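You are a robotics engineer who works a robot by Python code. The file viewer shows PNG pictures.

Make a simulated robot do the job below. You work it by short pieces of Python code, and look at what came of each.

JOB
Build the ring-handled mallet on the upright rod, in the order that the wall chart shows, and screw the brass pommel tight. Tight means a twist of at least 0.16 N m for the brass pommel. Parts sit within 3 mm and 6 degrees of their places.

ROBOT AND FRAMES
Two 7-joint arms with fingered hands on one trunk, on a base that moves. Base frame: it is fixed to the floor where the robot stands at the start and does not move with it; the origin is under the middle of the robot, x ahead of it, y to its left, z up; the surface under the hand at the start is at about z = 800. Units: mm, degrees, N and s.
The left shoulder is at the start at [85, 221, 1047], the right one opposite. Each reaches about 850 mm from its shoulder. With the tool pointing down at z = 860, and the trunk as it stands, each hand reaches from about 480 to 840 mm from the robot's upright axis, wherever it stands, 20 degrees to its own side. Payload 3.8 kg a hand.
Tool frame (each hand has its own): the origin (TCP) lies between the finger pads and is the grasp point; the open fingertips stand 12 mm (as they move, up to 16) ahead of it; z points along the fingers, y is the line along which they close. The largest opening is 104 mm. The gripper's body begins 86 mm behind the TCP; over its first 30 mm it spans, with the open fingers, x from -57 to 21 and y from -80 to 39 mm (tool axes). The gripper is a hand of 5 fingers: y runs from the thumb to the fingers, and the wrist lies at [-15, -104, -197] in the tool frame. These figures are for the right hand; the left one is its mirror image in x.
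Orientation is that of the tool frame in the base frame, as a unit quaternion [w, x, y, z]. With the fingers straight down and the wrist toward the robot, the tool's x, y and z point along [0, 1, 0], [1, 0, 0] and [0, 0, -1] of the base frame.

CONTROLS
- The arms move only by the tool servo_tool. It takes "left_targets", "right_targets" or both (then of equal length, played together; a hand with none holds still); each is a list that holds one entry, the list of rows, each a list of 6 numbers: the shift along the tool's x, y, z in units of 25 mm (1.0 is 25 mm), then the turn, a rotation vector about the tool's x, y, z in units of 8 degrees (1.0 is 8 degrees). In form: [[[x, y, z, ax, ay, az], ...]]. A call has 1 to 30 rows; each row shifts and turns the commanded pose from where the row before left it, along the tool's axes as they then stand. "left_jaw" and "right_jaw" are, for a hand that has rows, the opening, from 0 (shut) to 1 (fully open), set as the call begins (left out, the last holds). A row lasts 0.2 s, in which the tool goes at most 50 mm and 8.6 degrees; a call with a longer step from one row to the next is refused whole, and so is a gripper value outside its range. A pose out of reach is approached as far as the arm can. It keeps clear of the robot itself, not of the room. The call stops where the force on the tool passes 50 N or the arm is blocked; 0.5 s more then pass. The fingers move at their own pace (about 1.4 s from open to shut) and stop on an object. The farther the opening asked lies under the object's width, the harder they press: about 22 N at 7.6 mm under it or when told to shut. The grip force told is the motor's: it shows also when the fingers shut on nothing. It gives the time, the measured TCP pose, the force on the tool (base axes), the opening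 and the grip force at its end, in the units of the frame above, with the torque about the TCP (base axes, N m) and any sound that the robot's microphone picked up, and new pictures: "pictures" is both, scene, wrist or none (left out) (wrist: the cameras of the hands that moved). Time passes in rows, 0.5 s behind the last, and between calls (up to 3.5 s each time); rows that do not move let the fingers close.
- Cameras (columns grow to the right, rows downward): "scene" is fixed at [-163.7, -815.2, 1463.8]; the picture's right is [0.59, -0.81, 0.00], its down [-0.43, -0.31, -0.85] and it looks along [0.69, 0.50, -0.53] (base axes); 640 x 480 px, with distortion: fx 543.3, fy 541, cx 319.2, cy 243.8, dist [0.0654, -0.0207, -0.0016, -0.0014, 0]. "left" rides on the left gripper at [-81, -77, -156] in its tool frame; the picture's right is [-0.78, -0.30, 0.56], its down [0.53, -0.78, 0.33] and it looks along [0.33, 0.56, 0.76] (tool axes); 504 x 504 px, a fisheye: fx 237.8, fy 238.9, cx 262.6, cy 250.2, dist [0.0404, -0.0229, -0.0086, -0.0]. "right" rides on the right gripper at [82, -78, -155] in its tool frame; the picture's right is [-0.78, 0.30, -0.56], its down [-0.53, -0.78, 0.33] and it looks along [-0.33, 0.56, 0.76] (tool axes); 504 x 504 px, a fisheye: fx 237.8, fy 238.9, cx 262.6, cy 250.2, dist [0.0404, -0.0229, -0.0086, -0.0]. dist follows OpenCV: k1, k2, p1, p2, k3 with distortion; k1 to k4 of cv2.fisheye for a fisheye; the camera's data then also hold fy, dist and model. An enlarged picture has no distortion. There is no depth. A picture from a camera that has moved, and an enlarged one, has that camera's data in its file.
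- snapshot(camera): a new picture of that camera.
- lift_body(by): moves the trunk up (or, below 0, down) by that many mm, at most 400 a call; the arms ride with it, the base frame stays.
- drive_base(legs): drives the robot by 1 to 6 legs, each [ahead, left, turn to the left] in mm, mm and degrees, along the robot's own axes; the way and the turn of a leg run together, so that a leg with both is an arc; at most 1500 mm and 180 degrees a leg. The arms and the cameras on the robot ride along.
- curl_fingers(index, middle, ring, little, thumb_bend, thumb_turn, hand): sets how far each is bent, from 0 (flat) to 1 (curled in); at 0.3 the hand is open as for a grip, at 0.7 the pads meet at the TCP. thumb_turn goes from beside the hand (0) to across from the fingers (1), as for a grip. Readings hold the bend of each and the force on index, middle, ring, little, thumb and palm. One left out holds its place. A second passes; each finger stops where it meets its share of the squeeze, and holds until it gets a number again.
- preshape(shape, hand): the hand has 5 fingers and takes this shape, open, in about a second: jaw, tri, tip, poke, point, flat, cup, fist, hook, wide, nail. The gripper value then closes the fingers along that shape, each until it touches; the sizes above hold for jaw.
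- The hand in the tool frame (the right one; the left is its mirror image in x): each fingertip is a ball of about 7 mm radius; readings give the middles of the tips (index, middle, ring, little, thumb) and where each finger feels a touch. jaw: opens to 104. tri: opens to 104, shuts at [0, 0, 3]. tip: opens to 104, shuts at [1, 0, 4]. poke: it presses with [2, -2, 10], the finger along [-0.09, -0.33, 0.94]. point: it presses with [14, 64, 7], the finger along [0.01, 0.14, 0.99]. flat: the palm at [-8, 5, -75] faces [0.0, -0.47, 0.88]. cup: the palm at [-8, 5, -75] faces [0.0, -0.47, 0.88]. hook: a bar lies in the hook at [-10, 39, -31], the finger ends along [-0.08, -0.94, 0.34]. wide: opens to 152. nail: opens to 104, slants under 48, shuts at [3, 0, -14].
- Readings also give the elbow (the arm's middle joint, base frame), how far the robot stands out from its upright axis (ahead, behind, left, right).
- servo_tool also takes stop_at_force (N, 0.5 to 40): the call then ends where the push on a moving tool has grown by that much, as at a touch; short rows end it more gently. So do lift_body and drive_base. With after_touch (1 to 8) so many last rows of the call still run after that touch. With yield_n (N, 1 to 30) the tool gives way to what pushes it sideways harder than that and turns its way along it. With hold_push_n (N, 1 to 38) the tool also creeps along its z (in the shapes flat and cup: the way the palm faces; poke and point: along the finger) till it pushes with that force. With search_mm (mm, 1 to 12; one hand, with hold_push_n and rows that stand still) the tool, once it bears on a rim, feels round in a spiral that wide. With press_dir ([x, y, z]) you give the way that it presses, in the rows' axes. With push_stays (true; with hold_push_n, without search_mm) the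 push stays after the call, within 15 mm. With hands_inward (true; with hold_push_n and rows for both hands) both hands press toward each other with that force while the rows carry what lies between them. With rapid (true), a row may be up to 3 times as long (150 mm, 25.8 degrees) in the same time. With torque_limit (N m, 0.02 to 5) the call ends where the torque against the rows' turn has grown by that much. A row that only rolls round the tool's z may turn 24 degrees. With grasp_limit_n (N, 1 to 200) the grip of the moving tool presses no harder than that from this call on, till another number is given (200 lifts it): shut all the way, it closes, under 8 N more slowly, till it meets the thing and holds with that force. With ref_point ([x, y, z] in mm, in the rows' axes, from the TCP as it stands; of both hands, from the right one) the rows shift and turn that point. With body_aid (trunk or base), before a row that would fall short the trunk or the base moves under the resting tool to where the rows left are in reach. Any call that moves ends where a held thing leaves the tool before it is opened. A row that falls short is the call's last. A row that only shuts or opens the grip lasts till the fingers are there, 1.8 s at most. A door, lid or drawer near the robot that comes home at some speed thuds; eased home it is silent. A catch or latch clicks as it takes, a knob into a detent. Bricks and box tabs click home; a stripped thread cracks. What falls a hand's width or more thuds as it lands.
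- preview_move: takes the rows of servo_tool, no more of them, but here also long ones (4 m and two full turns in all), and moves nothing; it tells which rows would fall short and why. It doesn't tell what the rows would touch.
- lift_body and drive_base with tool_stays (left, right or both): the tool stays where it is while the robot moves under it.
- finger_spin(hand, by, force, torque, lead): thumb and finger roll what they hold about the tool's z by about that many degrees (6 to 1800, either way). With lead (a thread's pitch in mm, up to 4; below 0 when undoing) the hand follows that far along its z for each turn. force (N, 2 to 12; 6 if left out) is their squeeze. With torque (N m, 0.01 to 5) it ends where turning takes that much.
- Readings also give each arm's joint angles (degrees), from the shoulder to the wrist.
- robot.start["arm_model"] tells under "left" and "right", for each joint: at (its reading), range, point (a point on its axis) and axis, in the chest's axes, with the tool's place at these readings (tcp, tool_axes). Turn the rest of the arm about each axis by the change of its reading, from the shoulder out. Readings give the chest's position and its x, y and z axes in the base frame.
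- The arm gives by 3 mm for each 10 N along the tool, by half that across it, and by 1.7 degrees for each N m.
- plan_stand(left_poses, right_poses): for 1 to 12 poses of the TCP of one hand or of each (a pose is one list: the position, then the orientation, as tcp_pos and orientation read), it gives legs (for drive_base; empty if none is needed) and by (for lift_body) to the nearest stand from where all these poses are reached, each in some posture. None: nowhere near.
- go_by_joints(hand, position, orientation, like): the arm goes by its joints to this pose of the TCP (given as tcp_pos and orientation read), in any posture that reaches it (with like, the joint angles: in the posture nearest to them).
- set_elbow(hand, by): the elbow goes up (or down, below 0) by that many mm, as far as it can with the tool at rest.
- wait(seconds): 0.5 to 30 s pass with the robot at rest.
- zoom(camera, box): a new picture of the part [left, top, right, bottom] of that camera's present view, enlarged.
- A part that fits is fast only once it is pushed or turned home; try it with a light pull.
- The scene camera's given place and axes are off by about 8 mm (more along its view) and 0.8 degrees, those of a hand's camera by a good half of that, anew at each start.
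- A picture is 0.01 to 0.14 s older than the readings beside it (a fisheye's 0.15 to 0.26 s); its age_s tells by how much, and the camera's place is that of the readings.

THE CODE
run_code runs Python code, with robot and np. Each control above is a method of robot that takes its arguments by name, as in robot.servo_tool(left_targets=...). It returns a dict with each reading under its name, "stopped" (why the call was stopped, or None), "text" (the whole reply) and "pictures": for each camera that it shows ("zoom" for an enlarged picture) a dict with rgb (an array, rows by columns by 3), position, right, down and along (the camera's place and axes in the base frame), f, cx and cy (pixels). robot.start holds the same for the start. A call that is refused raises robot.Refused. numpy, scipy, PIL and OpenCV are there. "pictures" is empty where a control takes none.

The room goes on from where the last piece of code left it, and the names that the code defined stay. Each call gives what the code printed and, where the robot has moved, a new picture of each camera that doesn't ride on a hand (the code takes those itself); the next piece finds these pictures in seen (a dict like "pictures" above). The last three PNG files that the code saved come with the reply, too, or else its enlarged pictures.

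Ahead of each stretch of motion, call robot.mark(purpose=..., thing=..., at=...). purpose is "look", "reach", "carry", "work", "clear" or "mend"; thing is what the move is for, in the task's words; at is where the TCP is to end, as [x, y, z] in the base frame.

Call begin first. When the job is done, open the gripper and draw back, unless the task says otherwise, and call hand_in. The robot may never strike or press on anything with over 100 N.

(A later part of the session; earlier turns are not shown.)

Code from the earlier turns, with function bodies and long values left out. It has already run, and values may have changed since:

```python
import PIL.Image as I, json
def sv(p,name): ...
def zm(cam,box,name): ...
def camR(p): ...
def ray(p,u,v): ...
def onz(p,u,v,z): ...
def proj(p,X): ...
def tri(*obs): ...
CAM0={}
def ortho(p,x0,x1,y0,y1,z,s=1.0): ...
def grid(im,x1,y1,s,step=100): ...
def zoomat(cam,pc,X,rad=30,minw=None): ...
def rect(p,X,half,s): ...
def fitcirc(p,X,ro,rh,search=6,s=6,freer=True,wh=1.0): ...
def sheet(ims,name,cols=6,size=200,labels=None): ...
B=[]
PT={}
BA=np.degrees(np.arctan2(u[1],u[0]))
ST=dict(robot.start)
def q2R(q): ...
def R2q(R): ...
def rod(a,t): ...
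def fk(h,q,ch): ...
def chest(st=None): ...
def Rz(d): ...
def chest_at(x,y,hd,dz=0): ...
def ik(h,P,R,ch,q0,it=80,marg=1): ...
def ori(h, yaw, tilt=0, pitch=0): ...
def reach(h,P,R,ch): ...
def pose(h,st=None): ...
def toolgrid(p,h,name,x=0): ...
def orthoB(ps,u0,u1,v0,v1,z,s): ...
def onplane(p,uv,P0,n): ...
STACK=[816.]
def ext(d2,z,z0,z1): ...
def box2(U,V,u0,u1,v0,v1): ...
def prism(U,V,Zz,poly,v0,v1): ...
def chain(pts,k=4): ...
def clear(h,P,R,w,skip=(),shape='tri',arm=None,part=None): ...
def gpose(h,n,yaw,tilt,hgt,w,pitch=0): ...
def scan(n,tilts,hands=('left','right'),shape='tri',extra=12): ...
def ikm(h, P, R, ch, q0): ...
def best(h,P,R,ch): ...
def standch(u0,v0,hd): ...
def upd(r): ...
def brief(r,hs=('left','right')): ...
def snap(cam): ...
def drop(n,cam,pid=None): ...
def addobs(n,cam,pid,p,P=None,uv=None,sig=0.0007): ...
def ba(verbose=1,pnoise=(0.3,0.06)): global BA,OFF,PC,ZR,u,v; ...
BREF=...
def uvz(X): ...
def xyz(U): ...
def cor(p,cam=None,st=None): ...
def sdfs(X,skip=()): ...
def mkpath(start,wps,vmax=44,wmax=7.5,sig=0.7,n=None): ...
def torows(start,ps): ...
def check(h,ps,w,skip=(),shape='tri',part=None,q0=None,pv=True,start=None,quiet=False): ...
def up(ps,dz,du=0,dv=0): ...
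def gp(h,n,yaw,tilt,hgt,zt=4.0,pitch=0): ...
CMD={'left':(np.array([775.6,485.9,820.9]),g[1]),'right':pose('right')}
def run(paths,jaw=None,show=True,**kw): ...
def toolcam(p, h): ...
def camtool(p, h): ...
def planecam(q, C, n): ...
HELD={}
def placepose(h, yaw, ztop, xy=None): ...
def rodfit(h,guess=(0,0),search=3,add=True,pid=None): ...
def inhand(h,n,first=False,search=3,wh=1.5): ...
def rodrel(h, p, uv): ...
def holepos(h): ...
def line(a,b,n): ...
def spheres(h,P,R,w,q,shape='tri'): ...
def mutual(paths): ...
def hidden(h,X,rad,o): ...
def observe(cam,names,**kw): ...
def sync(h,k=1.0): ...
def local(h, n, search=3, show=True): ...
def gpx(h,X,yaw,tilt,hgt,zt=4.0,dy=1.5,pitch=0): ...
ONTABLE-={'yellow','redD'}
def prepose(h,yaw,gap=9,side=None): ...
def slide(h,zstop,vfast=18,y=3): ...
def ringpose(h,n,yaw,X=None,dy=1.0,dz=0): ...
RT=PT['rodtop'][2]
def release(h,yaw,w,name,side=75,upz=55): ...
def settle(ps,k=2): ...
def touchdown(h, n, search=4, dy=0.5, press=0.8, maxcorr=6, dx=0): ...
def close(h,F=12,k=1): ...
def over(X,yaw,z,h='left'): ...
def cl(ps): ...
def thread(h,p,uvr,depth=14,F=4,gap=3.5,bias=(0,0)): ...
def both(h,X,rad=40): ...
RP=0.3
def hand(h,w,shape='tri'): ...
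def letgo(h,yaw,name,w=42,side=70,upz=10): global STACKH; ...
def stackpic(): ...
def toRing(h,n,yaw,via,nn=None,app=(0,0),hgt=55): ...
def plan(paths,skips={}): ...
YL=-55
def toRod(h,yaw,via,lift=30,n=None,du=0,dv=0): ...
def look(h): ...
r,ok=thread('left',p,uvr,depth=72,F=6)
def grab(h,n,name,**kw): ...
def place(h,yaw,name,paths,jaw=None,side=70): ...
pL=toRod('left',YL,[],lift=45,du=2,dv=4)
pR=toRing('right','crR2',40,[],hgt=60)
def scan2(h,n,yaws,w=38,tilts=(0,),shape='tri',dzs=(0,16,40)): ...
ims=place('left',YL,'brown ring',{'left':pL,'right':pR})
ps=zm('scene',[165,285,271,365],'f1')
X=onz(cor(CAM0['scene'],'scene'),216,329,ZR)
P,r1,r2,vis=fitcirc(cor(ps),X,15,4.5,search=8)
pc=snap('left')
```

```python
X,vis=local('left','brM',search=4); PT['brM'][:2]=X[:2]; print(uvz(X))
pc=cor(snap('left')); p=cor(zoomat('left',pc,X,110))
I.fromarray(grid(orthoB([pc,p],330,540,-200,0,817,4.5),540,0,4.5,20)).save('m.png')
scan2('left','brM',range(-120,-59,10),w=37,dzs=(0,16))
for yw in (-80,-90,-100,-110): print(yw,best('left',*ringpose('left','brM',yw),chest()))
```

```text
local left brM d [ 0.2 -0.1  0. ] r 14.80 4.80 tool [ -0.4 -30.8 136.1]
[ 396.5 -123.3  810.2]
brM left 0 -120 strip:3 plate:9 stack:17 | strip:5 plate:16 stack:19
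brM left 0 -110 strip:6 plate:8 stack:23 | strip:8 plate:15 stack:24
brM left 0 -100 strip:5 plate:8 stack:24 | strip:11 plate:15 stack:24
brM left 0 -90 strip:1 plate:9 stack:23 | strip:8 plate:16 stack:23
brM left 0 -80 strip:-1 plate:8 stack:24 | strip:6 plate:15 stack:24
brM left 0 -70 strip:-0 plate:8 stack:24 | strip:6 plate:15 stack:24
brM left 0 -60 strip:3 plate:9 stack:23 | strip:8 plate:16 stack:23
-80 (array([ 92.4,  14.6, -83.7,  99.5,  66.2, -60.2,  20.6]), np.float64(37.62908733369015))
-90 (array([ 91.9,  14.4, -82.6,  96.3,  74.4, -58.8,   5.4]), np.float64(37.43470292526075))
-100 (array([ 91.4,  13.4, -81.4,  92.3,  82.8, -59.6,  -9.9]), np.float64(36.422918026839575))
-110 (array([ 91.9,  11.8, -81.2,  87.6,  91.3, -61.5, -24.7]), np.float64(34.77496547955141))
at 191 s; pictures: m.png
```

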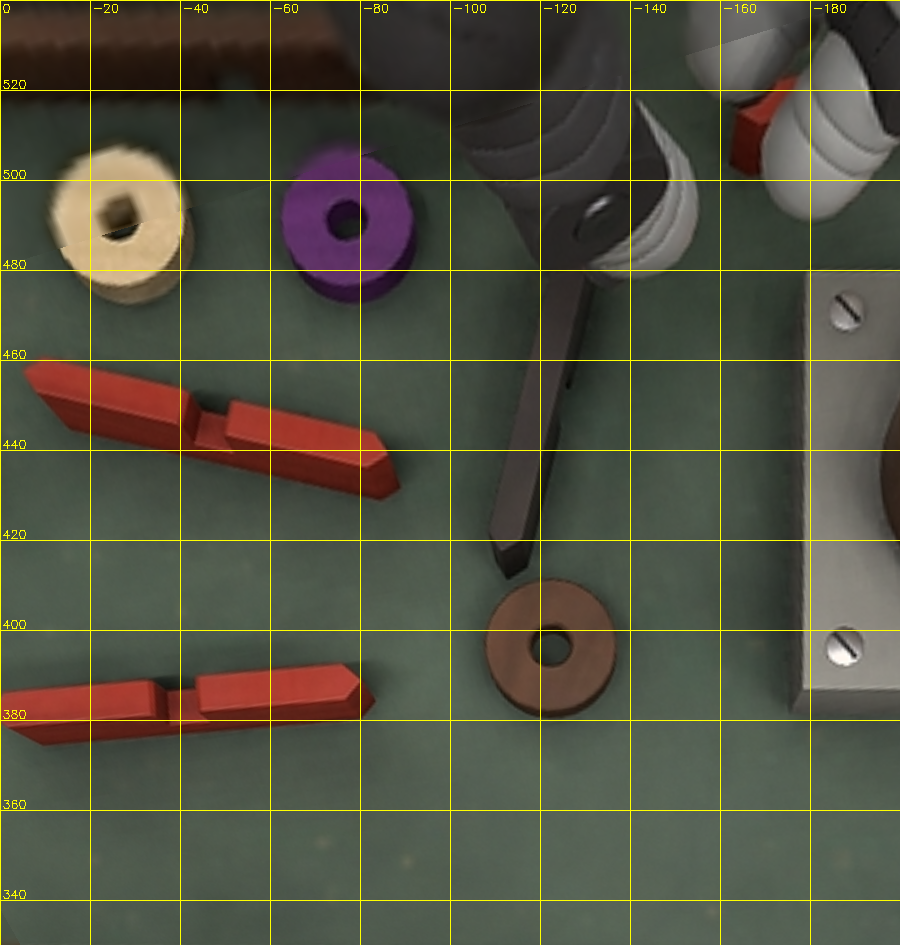

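```python
RP=-0.3
gL=ringpose('left','brM',-105)
pL=settle(mkpath(CMD['left'],[(up(gL,85,0,5)[0],ori('left',-85+BA,0)),(*up(gL,45),),(*up(gL,19),16)]))
pR=settle(mkpath(CMD['right'],[(*up(ringpose('right','crR2',40),16),14)]))
plan({'left':pL,'right':pR},{'left':['brM'],'right':['crR2']})
robot.mark(purpose='mend',thing='brown ring',at=gL[0].tolist())
r=run({'left':pL,'right':pR},jaw={'left':38})
r=touchdown('left','brM',press=1.5)
r=run({'left':[CMD['left']]*3},hold_push_n=8)
sv(zoomat('left',cor(snap('left')),PT['brM'],50),'f1.png')
```

```text
left 13 rows; clear [(13, 'strip', 10), (13, 'strip', 11), (13, 'strip', 12)] ik err 0.2 q [102.0, 14.0, -90.0, 91.0, 97.0, -53.0, -17.0] elbow [ 479.2  190.8 1033.4]
right 8 rows; clear [(26, 'crR1', 5), (26, 'crR1', 6), (26, 'crR1', 7)] ik err 0.2 q [63.0, 64.0, -31.0, 68.0, 99.0, -83.0, -61.0] elbow [ -22.2 -378.4  974.3]
mutual 188 at 1
t 194.0 stopped: None
  left tcp [354.9, -217.3, 830.5] F [0.1, 0.9, -0.3] T [0.02, 0.0, 0.02] w 35.4 grip 0.1 ff [0.0, 0.0, 0.1, 0.0, 0.1, 0.1] 
    q [101.8, 14.1, -88.8, 91.1, 97.1, -54.6, -17.4] elbow [479.7, 189.9, 1027.4] tips [[-8.5, 26.0, 3.7], [9.0, 26.2, 4.3], [0.1, -27.7, 2.9]]
  right tcp [312.2, -531.9, 829.2] F [-0.5, -0.5, -1.0] T [-0.01, 0.02, -0.03] w 42.6 grip 0.1 ff [0.1, 0.1, 0.0, 0.1, 0.0, 0.0] 
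    q [63.0, 64.6, -30.4, 69.1, 99.2, -82.9, -59.6] elbow [-26.7, -380.2, 969.6] tips [[9.0, 27.7, 4.0], [-8.5, 28.3, 4.4], [-0.2, -28.4, 2.9]]
   ["left joints allow a turn about the tool's z of: [80.0, -150.0]", "right joints allow a turn about the tool's z of: [220.0, -50.0]"]
   err left [-0.5  0.4 -1.5] [0.29, -0.04, -0.21]
   err right [-0.3 -0.1  0.2] [0.26, 0.03, -0.18]
seen [-0.2  0.6  0. ] r 14.90 4.58 move [ -0.3   0.4 -19.1]
t 195.1 stopped: None
  left tcp [355.5, -217.6, 812.5] F [-0.3, -0.7, 3.2] T [0.05, -0.02, -0.02] w 35.5 grip 0.0 ff [0.4, 0.0, 0.1, 0.1, 2.4, 0.0] 
    q [100.4, 14.0, -90.7, 90.6, 96.2, -52.6, -18.1] elbow [480.3, 189.2, 1019.6] tips [[-8.5, 26.0, 3.7], [9.0, 26.2, 4.3], [0.1, -27.7, 2.9]]
   ["left joints allow a turn about the tool's z of: [80.0, -150.0]"]
   err left [ 0.5 -0.3 -0.4] [0.29, -0.04, -0.21]
t 196.2 stopped: None
  left tcp [355.2, -218.4, 812.4] F [-1.2, 1.2, 7.9] T [-0.1, 0.11, -0.02] w 38.9 grip 0.0 ff [6.0, 0.9, 0.0, 0.0, 0.9, 0.0] 
    q [100.2, 13.9, -90.6, 90.4, 96.2, -52.4, -18.3] elbow [478.7, 191.3, 1021.2] tips [[-8.9, 25.2, 4.0], [9.3, 25.0, 4.3], [-0.7, -27.1, 1.7]]
   ["left joints allow a turn about the tool's z of: [80.0, -150.0]"]
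   err left [ 0.2 -1.1 -0.5] [-0.01, 0.16, -0.1]
at 196 s; pictures: scene, f1.png
```

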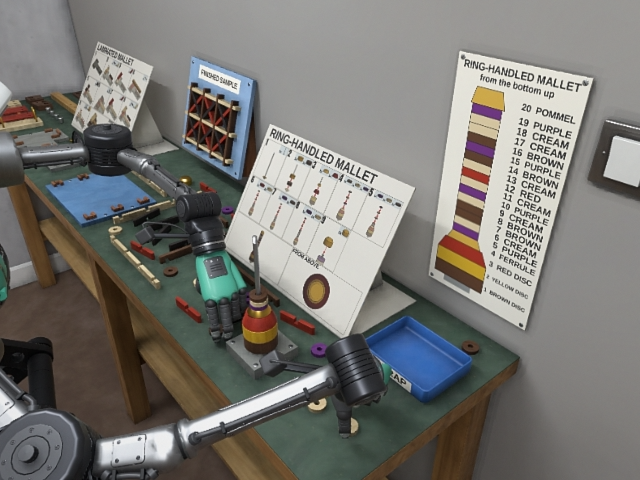

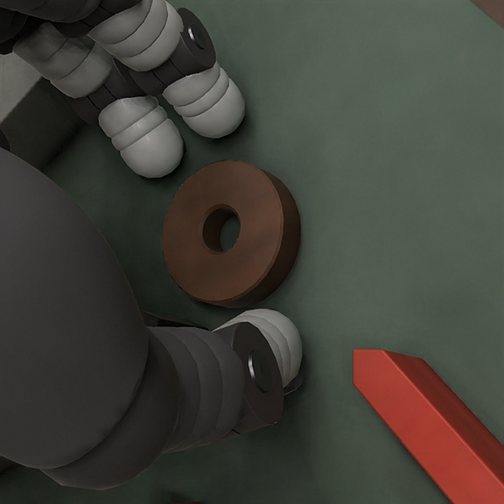

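```python
def shut(h,n,F=8,push=4):
    r=run({h:[CMD[h]]*6},jaw={h:0},grasp_limit_n=F,hold_push_n=push)
    if r[h+'_gripper_force']<0.85*F or r[h+'_finger forces'][4]<0.6*F: r=run({h:[CMD[h]]*2})
    vis=inhand(h,n,first=True); HELD[h]['z0']=0.6*812.0+0.4*(HELD[h]['z0']+pose(h)[0][2])/2; ONTABLE.discard(n); return vis
def trylift(h,dz=20,du=0,dv=0):
    c=CMD[h]; w0=ST[h+'_gripper_width']; C0=HELD[h]['C'].copy()
    r=run({h:mkpath(c,[(*up(c,dz,du,dv),8)],sig=0.5)})
    if r['stopped']: raise RuntimeError(r['stopped'])
    vis=inhand(h,HELD[h]['n']); print('width',w0,'->',r[h+'_gripper_width']); return vis
v0=shut('left','brM'); v1=trylift('left',22)
sheet([v0,v1,zoomat('scene',cor(CAM0['scene'],'scene'),PT['brM']+[0,0,20],45)['rgb'][60:420,140:500]],'s.png',cols=3,size=430)
```

```text
t 197.9 stopped: None
  left tcp [356.4, -217.6, 813.0] F [0.3, -0.7, 3.0] T [0.08, -0.03, -0.01] w 24.1 grip 7.5 ff [3.8, 4.3, 0.0, 0.0, 10.2, 0.0] 
    q [100.3, 14.0, -90.6, 90.6, 96.0, -52.7, -18.1] elbow [479.7, 189.2, 1021.9] tips [[-7.8, 15.9, 4.1], [8.7, 15.7, 4.1], [0.0, -22.3, 3.3]]
   ["left joints allow a turn about the tool's z of: [80.0, -150.0]"]
   err left [1.2 0.8 0.6] [0.33, -0.09, -0.11]
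in hand left brM C [-1.19, -3.17, 1.62] moved [0.67, -3.0, -0.0] r 14.79 4.55
t 199.2 stopped: None
  left tcp [355.6, -217.1, 831.4] F [-0.8, -0.9, 0.6] T [0.01, -0.03, -0.03] w 23.5 grip 8.4 ff [3.9, 4.0, 0.0, 0.1, 7.2, 0.0] 
    q [101.7, 14.2, -88.9, 91.1, 97.1, -54.6, -17.4] elbow [478.6, 190.3, 1029.7] tips [[-7.8, 15.9, 4.1], [8.7, 15.7, 4.1], [0.0, -22.3, 3.3]]
   ["left joints allow a turn about the tool's z of: [80.0, -150.0]"]
   err left [-0.8  0.5 -3.6] [-0.11, 0.03, 0.0]
in hand left brM C [-1.2, -3.25, 1.95] moved [-0.0, -0.08, -0.0] r 14.72 4.56
width 24.1 -> 23.5
at 199 s; pictures: scene, s.png
```

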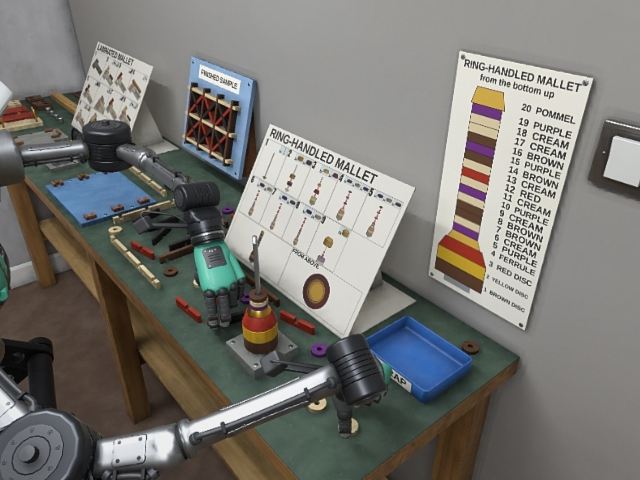

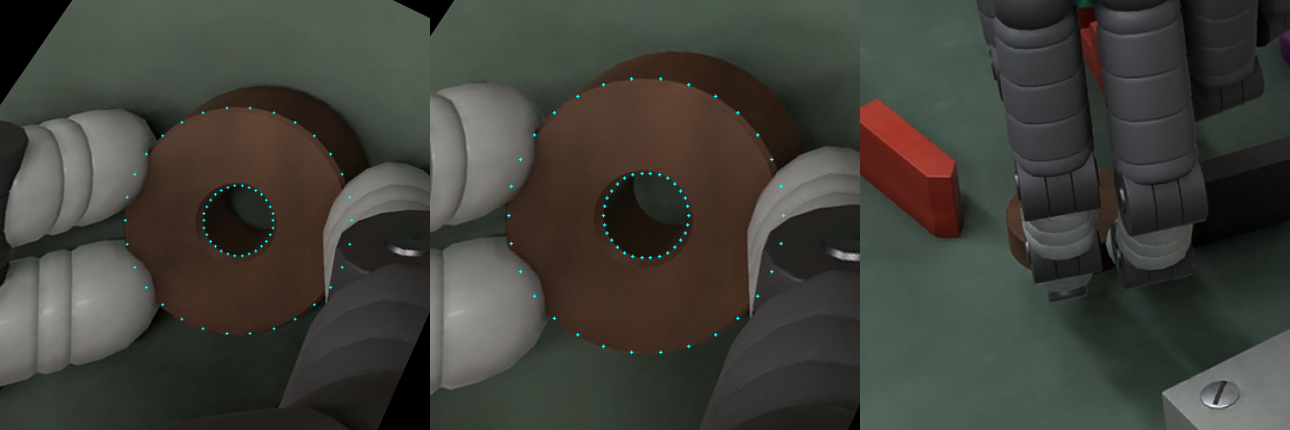

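```python
def toRod(h,yaw,via,n=None,first=(25,0,0)):
    c=CMD[h]; pre=prepose(h,yaw,gap=8,side=18); s=1 if h=='right' else -1; d=-s*(Rz(yaw+BA)@[0,1,0])
    wps=[(*up(c,*first),24)]+via+[(pre[0]+45*d+[0,0,6],pre[1]),(*pre,25)]
    return settle(mkpath(c,wps,n=n,vmax=46,wmax=7.8))
def grab(h,n,name,lift=(20,0,0),**kw):
    robot.mark(purpose='reach',thing=name,at=[float(PT[n][0]),float(PT[n][1]),812.5])
    r=touchdown(h,n,press=2.0,**kw)
    if sum(r[h+'_finger forces'])>14 or r[h+'_tcp_pos'][2]>816: raise RuntimeError('tips stand on something')
    if sum(r[h+'_finger forces'])<5: r=run({h:[CMD[h]]*2},hold_push_n=7,show=False); print('pushed',r[h+'_tcp_pos'],r[h+'_finger forces'])
    v0=shut(h,n,push=5)
    robot.mark(purpose='carry',thing=name,at=[float(PT['rodtop'][0]),float(PT['rodtop'][1]),float(max(RT-62,STACK[0]+10))])
    return trylift(h,*lift)
sync('left',0.7); YL=-60
pL=toRod('left',YL,[],first=(45,0,8)); plan({'left':pL})
ims=place('left',YL,'brown ring',{'left':pL})
ims+=[grab('right','crR2','cream ring'),stackpic()]
sheet(ims,'s.png',cols=4,size=330)
scan2('left','puM',range(-105,-60,8),w=36,dzs=(0,16))
```

```text
left 14 rows; clear [(8, 'rod', 11), (8, 'rod', 12), (8, 'rod', 13)] ik err 0.3 q [131.0, -10.0, -85.0, 57.0, 96.0, -70.0, 26.0] elbow [ 390.4  102.1 1170.9]
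t 202.1 stopped: None
  left tcp [379.1, -317.9, 1062.6] F [-0.3, 0.9, 0.0] T [-0.04, 0.03, -0.03] w 23.2 grip 7.7 ff [3.0, 3.8, 0.1, 0.0, 6.9, 0.1] 
    q [129.8, -9.1, -83.7, 58.9, 93.7, -70.5, 27.0] elbow [395.3, 100.8, 1170.4] tips [[-9.1, 15.8, 3.2], [9.1, 15.2, 2.2], [0.0, -22.3, 3.3]]
   ["left joints allow a turn about the tool's z of: [40.0, -40.0]"]
   err left [ 0.4  1.  -0.2] [-0.23, -0.19, 0.21]
in hand left brM C [-1.1, -3.38, 1.95] moved [0.09, -0.13, -0.0] r 15.12 4.64
rod seen [ 0.7 -0.9  0. ]
rod [ 360.  -321.9 1044.9] move [-17.3  -5.7  -4.3]
t 206.8 stopped: None
  left tcp [361.5, -324.9, 984.7] F [-0.4, 0.1, -0.1] T [0.02, -0.02, 0.01] w 22.1 grip 7.5 ff [3.3, 3.4, 0.1, 0.1, 6.4, 0.0] 
    q [125.7, -7.7, -91.1, 68.6, 89.8, -62.3, 35.6] elbow [406.6, 105.9, 1149.3] tips [[-9.1, 15.8, 3.2], [9.2, 14.9, 4.4], [0.0, -22.3, 3.3]]
   ["left joints allow a turn about the tool's z of: [60.0, -50.0]"]
   err left [ 0.1 -0.3  1.7] [-0.25, -0.07, 0.21]
hole top [ 359.  -321.5  982.7] bottom under tip by 70.1
letgo None [0.2, 0.3, 0.1] []
seen [-0.1 -0.4  0. ] r 14.97 4.58 move [  0.5   0.9 -18.7]
t 210.8 stopped: None
  right tcp [313.6, -530.0, 812.1] F [0.3, 0.1, 3.8] T [-0.04, 0.13, 0.03] w 42.9 grip 0.0 ff [0.1, 0.0, 0.0, 0.0, 3.2, 0.1] 
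    q [60.6, 64.1, -30.5, 68.7, 99.1, -80.8, -60.8] elbow [-23.3, -379.0, 966.1] tips [[9.0, 27.7, 4.0], [-8.5, 28.3, 4.4], [-0.2, -28.4, 2.9]]
   ["right joints allow a turn about the tool's z of: [220.0, -50.0]"]
   err right [0.6 0.9 1.8] [0.0, 0.05, -0.24]
pushed [313.7, -530.1, 812.0] [0.0, 0.0, 0.0, 0.0, 6.6, 0.1]
t 213.0 stopped: None
  right tcp [314.1, -529.8, 812.6] F [-0.7, -0.9, 4.6] T [-0.03, 0.11, 0.01] w 20.9 grip 7.9 ff [0.8, 2.4, 0.0, 0.0, 6.5, 0.0] 
    q [60.6, 64.0, -30.5, 68.7, 99.0, -80.8, -60.8] elbow [-23.3, -379.0, 966.1] tips [[8.6, 13.9, 3.9], [-7.6, 13.5, 4.8], [0.6, -25.4, 2.9]]
   ["right joints allow a turn about the tool's z of: [220.0, -50.0]"]
   err right [0.4 0.3 0.6] [0.0, 0.0, 0.0]
in hand right crR2 C [0.95, -3.87, 1.1] moved [1.07, -2.02, -0.01] r 14.92 4.56
t 214.2 stopped: None
  right tcp [313.5, -530.3, 829.9] F [0.5, 0.6, 0.0] T [-0.03, -0.01, -0.05] w 19.9 grip 8.0 ff [3.8, 5.0, 0.0, 0.0, 8.2, 0.0] 
    q [62.3, 64.3, -30.0, 69.1, 98.8, -82.8, -59.5] elbow [-23.8, -378.6, 972.1] tips [[8.0, 12.5, 3.8], [-9.0, 13.4, 3.5], [0.5, -23.9, 2.9]]
   ["right joints allow a turn about the tool's z of: [220.0, -50.0]"]
   err right [-0.6 -0.5 -2.7] [0.19, -0.12, 0.0]
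in hand right crR2 C [0.7, -3.32, 1.76] moved [-0.24, 0.55, 0.0] r 14.94 4.59
width 20.9 -> 19.9
puM left 0 -105 crB:4 strip:7 easel1:35 | crB:12 strip:15 easel1:43
puM left 0 -97 crB:3 strip:6 easel1:34 | crB:11 strip:15 easel1:42
puM left 0 -89 crB:2 strip:6 easel1:32 | crB:11 strip:14 easel1:39
puM left 0 -81 crB:3 strip:6 easel1:30 | strip:11 crB:11 easel1:37
puM left 0 -73 strip:3 crB:5 easel1:28 | strip:8 crB:13 easel1:36
puM left 0 -65 strip:-0 crB:7 easel1:28 | strip:5 crB:14 easel1:35
at 214 s; pictures: scene, s.png
```

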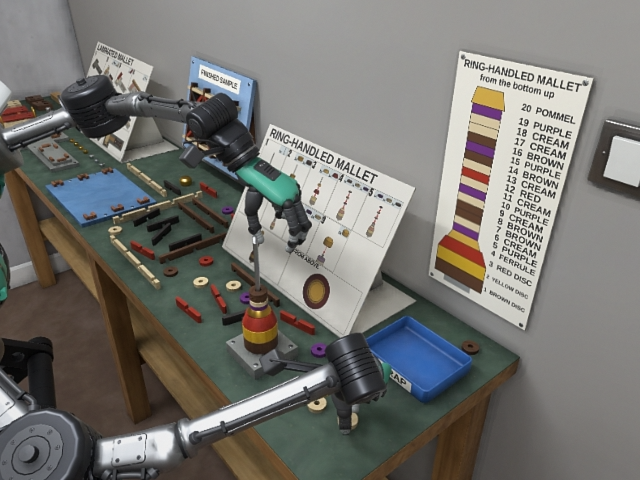

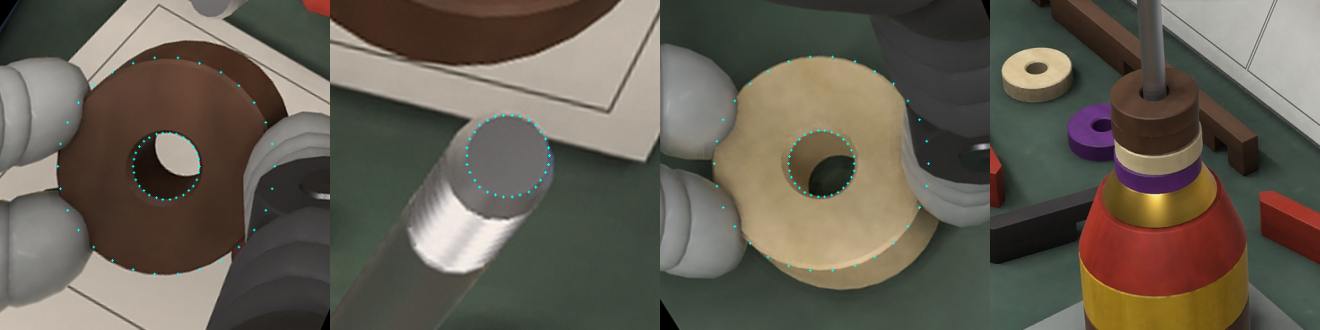

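```python
sync('left',0.7)
gL=ringpose('left','puM',-102)
pL=settle(mkpath(CMD['left'],[(up(gL,120,-15,-20)[0],ori('left',-85+BA,0)),(*up(gL,50),),(*up(gL,19),16)]))
plan({'left':pL},{'left':['puM']}); mutual({'left':pL})
robot.mark(purpose='reach',thing='purple ring',at=gL[0].tolist())
r=run({'left':pL},jaw={'left':37}); brief(r,('right',))
v1=inhand('right','crR2'); I.fromarray(v1).save('s.png')
```

```text
left 12 rows; clear [(13, 'crB', 9), (13, 'crB', 10), (13, 'crB', 11)] ik err 0.1 q [100.0, 20.0, -86.0, 81.0, 104.0, -58.0, -32.0] elbow [ 488.5  218.  1024.2]
mutual 191 at 0
t 216.7 stopped: None
  left tcp [460.0, -197.3, 831.9] F [0.2, 0.1, -0.1] T [0.01, 0.05, 0.0] w 35.9 grip 0.0 ff [0.1, 0.0, 0.0, 0.0, 0.0, 0.1] 
    q [99.2, 19.8, -85.6, 81.1, 102.5, -58.6, -31.7] elbow [486.0, 220.0, 1023.6] tips [[-9.8, 26.6, 4.4], [7.9, 26.5, 3.8], [0.1, -25.6, 3.4]]
   ["left joints allow a turn about the tool's z of: [60.0, -180.0]"]
   err left [-0.3  0.4 -0.1] [-0.09, -0.17, 0.33]
t 216.7 stopped: None
  right tcp [313.4, -530.5, 830.2] F [-0.3, -0.3, -0.3] T [0.01, -0.04, 0.01] w 19.9 grip 7.4 ff [3.8, 5.0, 0.0, 0.0, 8.1, 0.1] 
    q [62.3, 64.1, -30.1, 68.9, 98.7, -82.7, -59.7] elbow [-25.9, -381.2, 968.9] tips [[8.0, 12.5, 3.8], [-9.0, 13.4, 3.5], [0.5, -23.9, 2.9]]
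   ["left joints allow a turn about the tool's z of: [60.0, -180.0]"]
in hand right crR2 C [0.72, -3.36, 1.76] moved [0.02, -0.04, -0.0] r 14.94 4.59
at 217 s; pictures: scene, s.png
```

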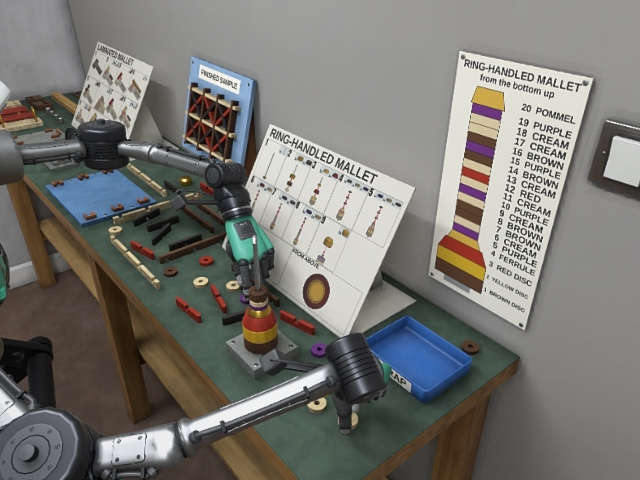

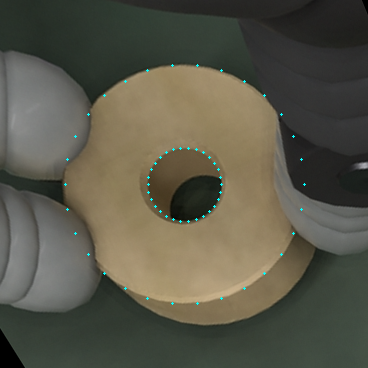

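```python
sync('right',0.7); YR=25
pR=toRod('right',YR,[],first=(35,0,5)); plan({'right':pR})
m=mutual({'right':pR+line(pR[-1],placepose('right',YR,RT-64),4)})
if m>25:
    ims=place('right',YR,'cream ring',{'right':pR})
    ims+=[grab('left','puM','purple ring',lift=(22,0,0)),stackpic()]
    sheet(ims,'s.png',cols=4,size=330)
```

```text
right 13 rows; clear [(7, 'rod', 10), (7, 'rod', 11), (7, 'rod', 12)] ik err 0.1 q [89.0, 57.0, -32.0, 101.0, 89.0, -98.0, 0.0] elbow [  32.4 -388.  1026.8]
mutual 99 at 16
t 219.4 stopped: None
  right tcp [365.4, -338.7, 1061.8] F [-0.3, 0.4, 0.0] T [0.02, 0.01, -0.01] w 17.8 grip 8.0 ff [3.2, 4.3, 0.0, 0.0, 7.5, 0.0] 
    q [89.1, 56.9, -31.9, 101.1, 89.0, -97.8, 0.0] elbow [30.6, -385.7, 1022.9] tips [[8.9, 12.5, 3.6], [-8.7, 13.6, 4.5], [0.5, -23.9, 2.9]]
   ["right joints allow a turn about the tool's z of: [160.0, -80.0]"]
   err right [-0.7  0.1 -0.8] [0.1, -0.03, 0.21]
in hand right crR2 C [1.15, -3.12, 1.76] moved [0.43, 0.23, 0.0] r 14.93 4.54
rod seen [ 1.  -0.6  0. ]
rod [ 360.8 -321.8 1043.9] move [-2.1 17.  -2.7]
t 224.3 stopped: None
  right tcp [364.3, -321.4, 984.1] F [0.0, 1.2, -0.6] T [0.02, 0.0, 0.03] w 14.6 grip 5.6 ff [2.2, 2.3, 0.0, 0.0, 5.1, 0.0] 
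    q [74.6, 63.7, -30.4, 112.0, 88.0, -86.6, 1.4] elbow [-9.3, -386.8, 996.9] tips [[8.2, 11.1, 4.1], [-9.0, 11.1, 4.0], [0.2, -19.1, 2.5]]
   ["right joints allow a turn about the tool's z of: [180.0, -150.0]"]
   err right [ 0.3  0.4 -0.3] [0.1, -0.03, 0.21]
hole top [ 360.2 -321.4  982.6] bottom under tip by 70.3
letgo None [0.5, -0.1, -0.1] []
seen [1.2 1.4 0. ] r 14.85 4.58 move [  1.2   1.1 -20.9]
t 228.2 stopped: None
  left tcp [461.3, -196.3, 812.2] F [0.2, -0.1, 2.4] T [0.07, -0.05, 0.01] w 36.3 grip 0.1 ff [0.1, 0.1, 0.0, 0.0, 2.0, 0.0] 
    q [97.4, 19.9, -86.1, 80.7, 101.4, -57.4, -32.6] elbow [485.7, 218.9, 1011.3] tips [[-9.8, 26.6, 4.4], [7.9, 26.5, 3.8], [-0.1, -26.9, 2.8]]
   ["left joints allow a turn about the tool's z of: [60.0, -180.0]"]
   err left [-0.1  0.2  1.1] [-0.12, -0.28, 0.33]
pushed [462.5, -197.3, 811.6] [2.1, 0.1, 0.0, 0.1, 3.5, 0.1]
t 230.5 stopped: None
  left tcp [462.1, -197.6, 811.7] F [-0.4, -2.0, 4.6] T [-0.05, 0.04, 0.01] w 27.0 grip 7.6 ff [5.4, 4.1, 0.1, 0.0, 7.0, 0.0] 
    q [97.2, 19.9, -86.0, 80.8, 101.4, -57.1, -32.7] elbow [486.3, 224.2, 1012.7] tips [[-8.5, 20.9, 4.4], [8.7, 19.3, 3.1], [-1.7, -17.9, 1.8]]
   ["left joints allow a turn about the tool's z of: [60.0, -180.0]"]
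   err left [-0.4 -0.3  0.1] [-0.11, 0.03, -0.11]
in hand left puM C [-0.9, 0.31, 1.27] moved [-1.2, 2.02, 0.01] r 14.80 4.54
t 231.8 stopped: None
  left tcp [461.0, -197.8, 831.7] F [-0.2, 0.2, -0.3] T [0.02, 0.01, -0.01] w 25.6 grip 7.9 ff [3.0, 3.5, 0.0, 0.1, 5.7, 0.1] 
    q [98.7, 19.8, -84.6, 81.0, 101.9, -59.3, -31.6] elbow [488.3, 218.0, 1018.8] tips [[-7.8, 19.2, 3.7], [8.2, 17.9, 3.4], [-1.2, -19.0, 2.0]]
   ["left joints allow a turn about the tool's z of: [60.0, -180.0]"]
   err left [-1.1 -0.2 -2. ] [0.36, 0.03, 0.0]
in hand left puM C [-0.79, -0.79, 1.62] moved [0.11, -1.09, -0.01] r 14.98 4.61
width 27.0 -> 25.6
at 232 s; pictures: scene, s.png
```

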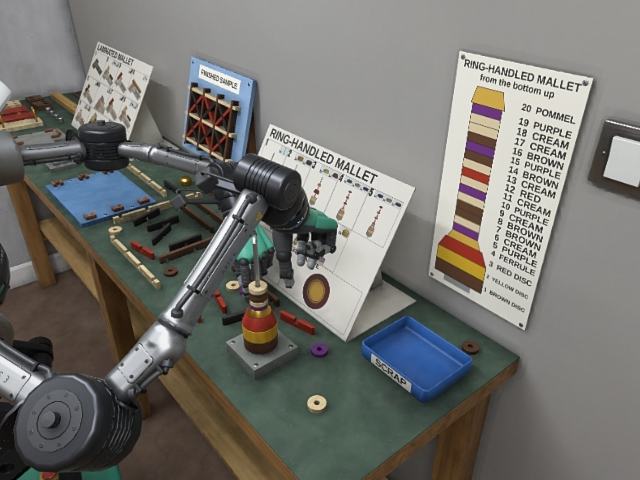

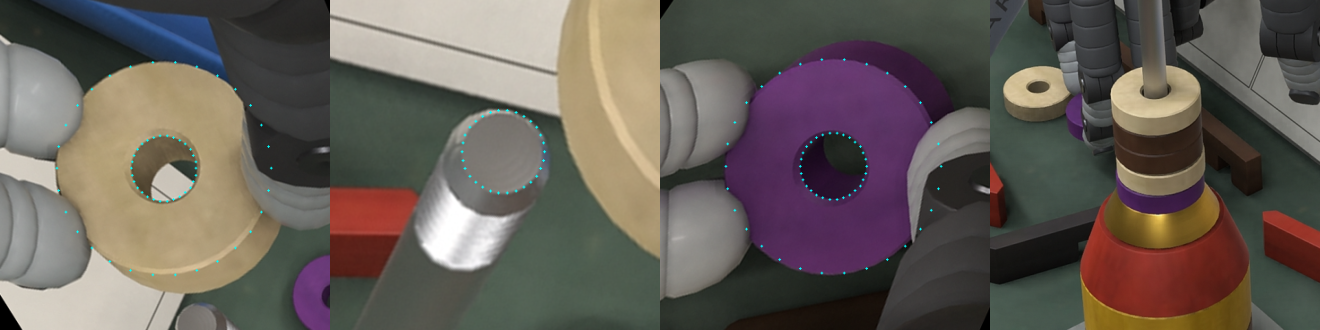

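```python
def grab(h,n,name,lift=(20,0,0),F=6.5,**kw):
    robot.mark(purpose='reach',thing=name,at=[float(PT[n][0]),float(PT[n][1]),812.5])
    r=touchdown(h,n,press=2.2,**kw)
    if sum(r[h+'_finger forces'])>14 or r[h+'_tcp_pos'][2]>816: raise RuntimeError('tips stand on something')
    if sum(r[h+'_finger forces'])<5: r=run({h:[CMD[h]]*2},hold_push_n=7,show=False); print('pushed',r[h+'_tcp_pos'],r[h+'_finger forces'])
    v0=shut(h,n,F=F,push=4.5)
    robot.mark(purpose='carry',thing=name,at=[float(PT['rodtop'][0]),float(PT['rodtop'][1]),float(max(RT-62,STACK[0]+10))])
    return trylift(h,*lift)
sync('left',0.7); sync('right',0.7); YL=-65; RP=1.0
pL=toRod('left',YL,[],first=(45,-5,0))
pR=toRing('right','crR1',45,[],hgt=60,app=(0,-10))
plan({'left':pL,'right':pR},{'right':['crR1']})
Cs=dict(CMD); CMD['right']=pR[-1]; m=mutual({'left':pL+line(pL[-1],placepose('left',YL,RT-64),4)}); CMD.update(Cs)
if m>25:
    ims=place('left',YL,'purple ring',{'left':pL,'right':pR},jaw={'right':39})
    ims+=[grab('right','crR1','cream ring',F=7,dy=-1.0),stackpic()]
    sheet(ims,'s.png',cols=4,size=330)
```

```text
left 13 rows; clear [(7, 'rod', 10), (7, 'rod', 11), (7, 'rod', 12)] ik err 0.3 q [129.0, -8.0, -83.0, 59.0, 96.0, -69.0, 21.0] elbow [ 395.9  104.  1168.2]
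right 11 rows; clear [(55, 'rod', 0), (59, 'stack', 1), (64, 'plate', 8)] ik err 0.2 q [56.0, 67.0, -29.0, 84.0, 100.0, -80.0, -54.0] elbow [ -44.  -378.6  970.8]
mutual 147 at 10
mutual 89 at 16
t 233.0 stopped: stopped in row 4 (left hand): the held thing left the tool; the commanded pose is now the measured one
  left tcp [460.6, -196.1, 858.8] F [0.1, -0.1, 0.0] T [-0.06, -0.01, 0.02] w 9.1 grip 0.1 ff [0.1, 0.0, 0.1, 0.1, 0.0, 0.1] 
    q [100.8, 19.8, -83.4, 81.6, 102.5, -61.1, -29.5] elbow [485.9, 219.1, 1030.7] tips [[-8.9, 11.7, 4.1], [8.6, 10.9, 3.8], [0.4, -12.4, 3.1]]
  right tcp [362.9, -414.1, 958.5] F [-0.4, 0.0, -1.2] T [-0.03, 0.0, -0.02] w 39.0 grip 0.1 ff [0.0, 0.0, 0.1, 0.1, 0.1, 0.0] 
    q [72.2, 63.3, -29.0, 94.0, 91.3, -87.1, -22.2] elbow [-8.3, -383.9, 994.3] tips [[9.6, 25.1, 3.6], [-8.6, 27.3, 4.4], [0.0, -26.2, 3.1]]
   ["left joints allow a turn about the tool's z of: [60.0, -170.0]", "right joints allow a turn about the tool's z of: [190.0, -70.0]", 'stopped in row 4 (left hand): the held thing left the tool; the commanded pose is now the measured one']
   err left [  82.7  122.2 -203.7] [0.1, 0.11, -36.2]
   err right [ 42.3  53.9 129.5] [0.4, -0.92, -13.83]
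Traceback (most recent call last):
  File "code97", line 16, in <module>
    ims=place('left',YL,'purple ring',{'left':pL,'right':pR},jaw={'right':39})
  File "code87", line 6, in place
    if r['stopped']: raise RuntimeError(r['stopped'])
                     ^^^^^^^^^^^^^^^^^^^^^^^^^^^^^^^^
RuntimeError: stopped in row 4 (left hand): the held thing left the tool; the commanded pose is now the measured one
at 233 s; pictures: scene
```

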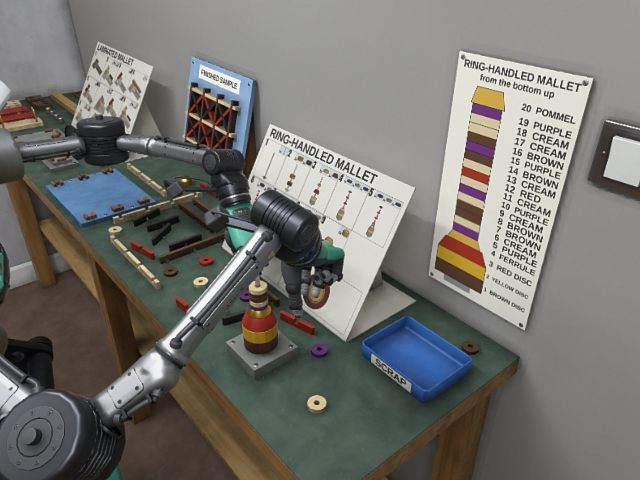

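```python
HELD.pop('left'); ONTABLE.add('puM'); B[:]=[b for b in B if b['n']!='puM']; BREF.pop('puM',None)
X,vis=local('left','puM',search=12); PT['puM'][:2]=X[:2]; print(uvz(X))
pc=cor(snap('left')); p=cor(zoomat('left',pc,X,100))
I.fromarray(grid(orthoB([pc,p],400,570,-170,40,810,4),570,40,4,20)).save('m.png')
zm('scene',[190,255,296,335],'f1');
```

```text
local left puM d [2.6 2.5 0. ] r 14.84 4.57 tool [ 2.8 -8.7 48.5]
[495.8 -73.2 810.2]
at 233 s; pictures: m.png, f1.png
```

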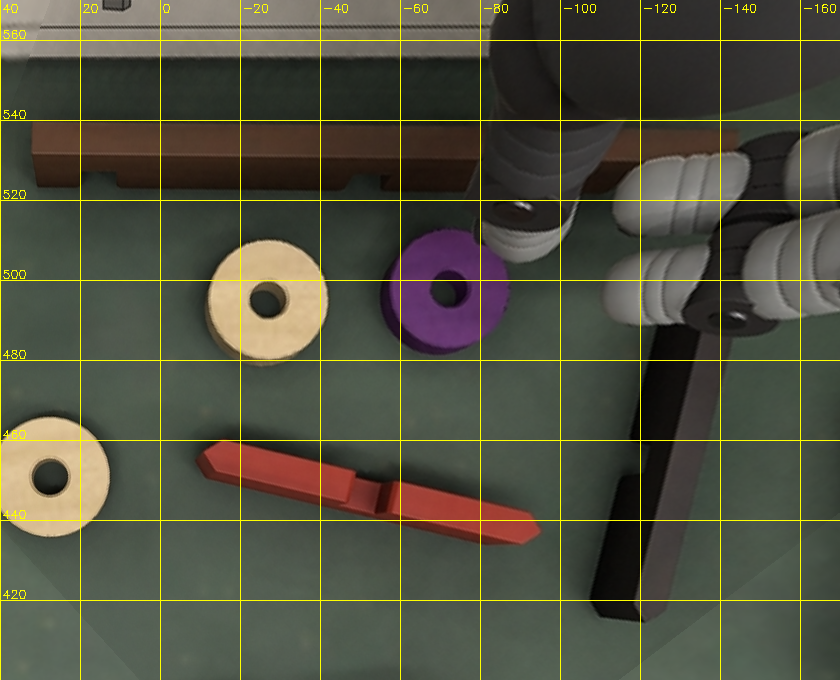

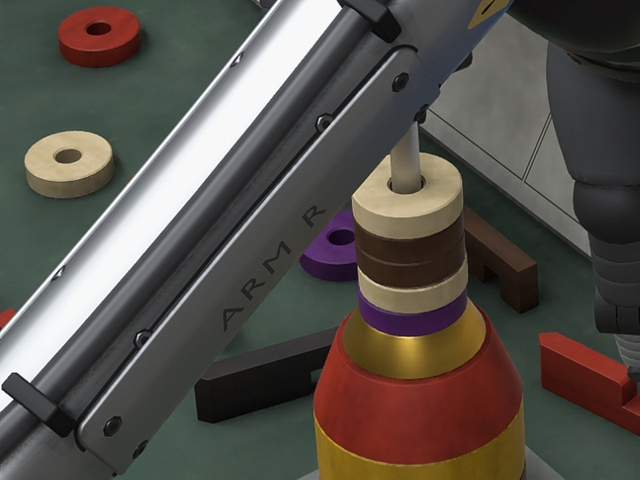

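```python
_hand2=hand; SHAPE={'left':'tri','right':'tri'}; NJ=[20.5,10.5]
def hand(h,w,shape=None):
    shape=SHAPE[h] if shape in (None,'tri') else shape
    if shape!='nail' or w>60: return _hand2(h,w,'tip' if shape=='nail' else shape)
    Hs=_hand2(h,w,'tip'); y=w/2+7; a,b=NJ
    new=np.r_[chain([(12,20,-80,11),(8,y+a+6,-14-b-24,9.5),(4,y+a,-14-b,8.3),(2,y,-14,7)]),chain([(5,-30,-90,16),(4,-y-a-4,-14-b-32,12),(2,-y-a,-14-b,8.5),(2,-y,-14,7)])]
    if h=='left': new[:,0]*=-1
    return np.r_[new,Hs[26:]]
print(clear('left',*CMD['left'],100,shape='tip'),clear('right',*CMD['right'],100,shape='tip'))
robot.mark(purpose='mend',thing='purple ring',at=[float(PT['puR1'][0]),float(PT['puR1'][1]),796.])
upd(robot.preshape(shape='nail',hand='right')); upd(robot.preshape(shape='nail',hand='left')); SHAPE={'left':'nail','right':'nail'}
def ringpose(h,n,yaw,tilt=10,X=None,dz=0,pitch=0.6):
    s=1 if h=='right' else -1; R=ori(h,yaw+BA,tilt,pitch); X=PT[n] if X is None else X
    return np.r_[X[:2],807.5+dz]-R@np.array([2.0*s,-0.5,-14]),R
def scan3(h,n,yaws,w=38,tilts=(10,),dzs=(0,18),skip=()):
    for t in tilts:
      for yw in yaws:
        g=ringpose(h,n,yw,t); out=[]
        for dz in dzs:
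            Hs=hand(h,w); X=up(g,dz+1.9)[0]+Hs[:,:3]@g[1].T; D=sdfs(X,(n,'table')+tuple(skip)); m={k:(d-Hs[:,3]).min() for k,d in D.items()}
            out.append(' '.join('%s:%.0f'%(k[:6],m[k]) for k in sorted(m,key=m.get)[:3]))
        print(n,h,t,yw,' | '.join(out))
scan3('right','puR1',range(50,111,10))
for yw in (70,80,90): print(yw,best('right',*ringpose('right','puR1',yw),chest()))
```

```text
(np.float64(29.39251894409972), 'strip') (np.float64(63.19425557330767), 'rod')
puR1 right 10 50 strip:-4 easel1:3 tray:15 | strip:8 easel1:12 tray:19
puR1 right 10 60 strip:-8 easel1:1 tray:18 | strip:7 easel1:9 tray:22
puR1 right 10 70 strip:-6 easel1:0 tray:23 | strip:8 easel1:9 tray:28
puR1 right 10 80 strip:1 easel1:1 tray:30 | easel1:10 strip:11 plate:31
puR1 right 10 90 easel1:4 strip:8 plate:25 | easel1:12 strip:16 plate:27
puR1 right 10 100 strip:6 easel1:7 plate:16 | easel1:16 plate:20 strip:21
puR1 right 10 110 strip:2 plate:8 easel1:9 | plate:14 easel1:18 strip:20
70 (array([ 93.4,  42.3, -78.9,  48.9, 119. , -88.3, -76.5]), np.float64(26.6870751320715))
80 (array([ 98.1,  36.3, -88.4,  39.4, 124.7, -93.9, -88.5]), np.float64(21.0565928894421))
90 (array([ 101.2,   28.4,  -99.1,   27.3,  131.1, -100.4, -101.5]), np.float64(14.617164378524393))
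at 235 s; pictures: scene
```

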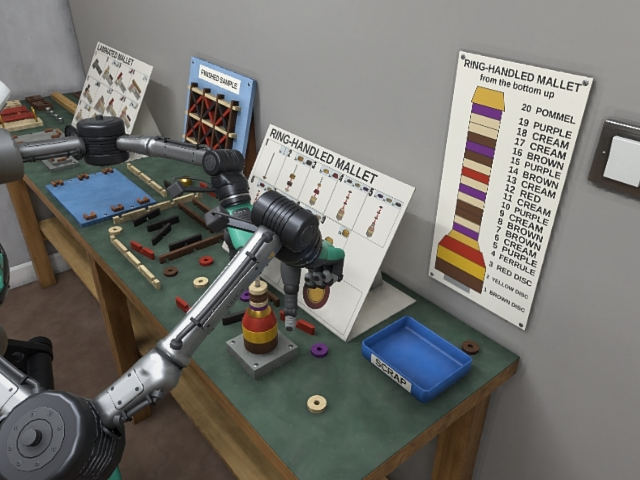

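```python
scan3('right','puR1',(84,88,92),tilts=(6,))
def toRing(h,n,yaw,via,tilt=7,nn=None,app=(0,0),hgt=60,hov=20):
    g=ringpose(h,n,yaw,tilt); return settle(mkpath(CMD[h],via+[(*up(g,hgt,*app),),(*up(g,hov),16)],n=nn))
def plan(paths,skips={}):
    ok=True
    for h,pp in paths.items():
        held=h in HELD
        check(h,pp,26 if held else 39,start=CMD[h],part=None,skip=('table',)+tuple(skips.get(h,())),pv=False)
        t=robot.preview_move(**{h+'_targets':[torows(CMD[h],pp)[:30]]})['text'].split('\n')[0]
        if 'every row' not in t: print('  !!',t); ok=False
    if len(paths)>1: ok&=mutual(paths)>25
    return ok
g=ringpose('right','puR1',88,6)
pR=toRing('right','puR1',88,[(up(g,120,-45,-25)[0],ori('right',70+BA,4))],tilt=6,app=(-12,0))
ok=plan({'right':pR},{'right':['puR1']}); mutual({'right':pR})
print(robot.preview_move(right_targets=[torows(CMD['right'],pR+[g])])['text'].split('\n')[0])
if ok:
    robot.mark(purpose='reach',thing='purple ring',at=g[0].tolist())
    r=run({'right':pR},jaw={'right':39})
    X,vis=local('right','puR1',search=5)
    sheet([zoomat('right',cor(snap('right')),X+[0,0,12],60)['rgb'],zoomat('scene',cor(CAM0['scene'],'scene'),X+[0,0,35],75)['rgb'][:,80:560]],'s.png',cols=2,size=560)
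```

```text
puR1 right 6 84 strip:4 easel1:5 plate:29 | strip:13 easel1:14 plate:29
puR1 right 6 88 easel1:6 strip:7 plate:25 | easel1:15 strip:15 plate:28
puR1 right 6 92 easel1:7 strip:11 plate:22 | easel1:16 strip:17 plate:25
right 15 rows; clear [(15, 'easel1', 12), (15, 'easel1', 13), (15, 'easel1', 14)] ik err 0.3 q [85.0, 32.0, -46.0, 41.0, 90.0, -108.0, -91.0] elbow [ 149.1 -335.1  981.8]
mutual 98 at 9
every row is in reach
t 238.2 stopped: None
  right tcp [420.7, -403.1, 813.6] F [0.1, 0.3, -0.3] T [0.05, 0.0, 0.0] w 40.4 grip 0.0 ff [0.0, 0.0, 0.1, 0.0, 0.1, 0.0] 
    q [84.7, 31.3, -43.4, 41.4, 88.4, -108.6, -90.9] elbow [148.6, -333.1, 980.4] tips [[1.8, 26.9, -13.1], [-7.9, -4.7, -46.6], [1.1, -28.0, -14.9]]
   ["right joints allow a turn about the tool's z of: [240.0, -10.0]"]
   err right [-1.2 -2.   0.2] [0.3, 0.01, -0.41]
local right puR1 d [ 0.6 -0.4  0. ] r 14.88 4.58 tool [0.9 1.7 2.5]
at 238 s; pictures: scene, s.png
```

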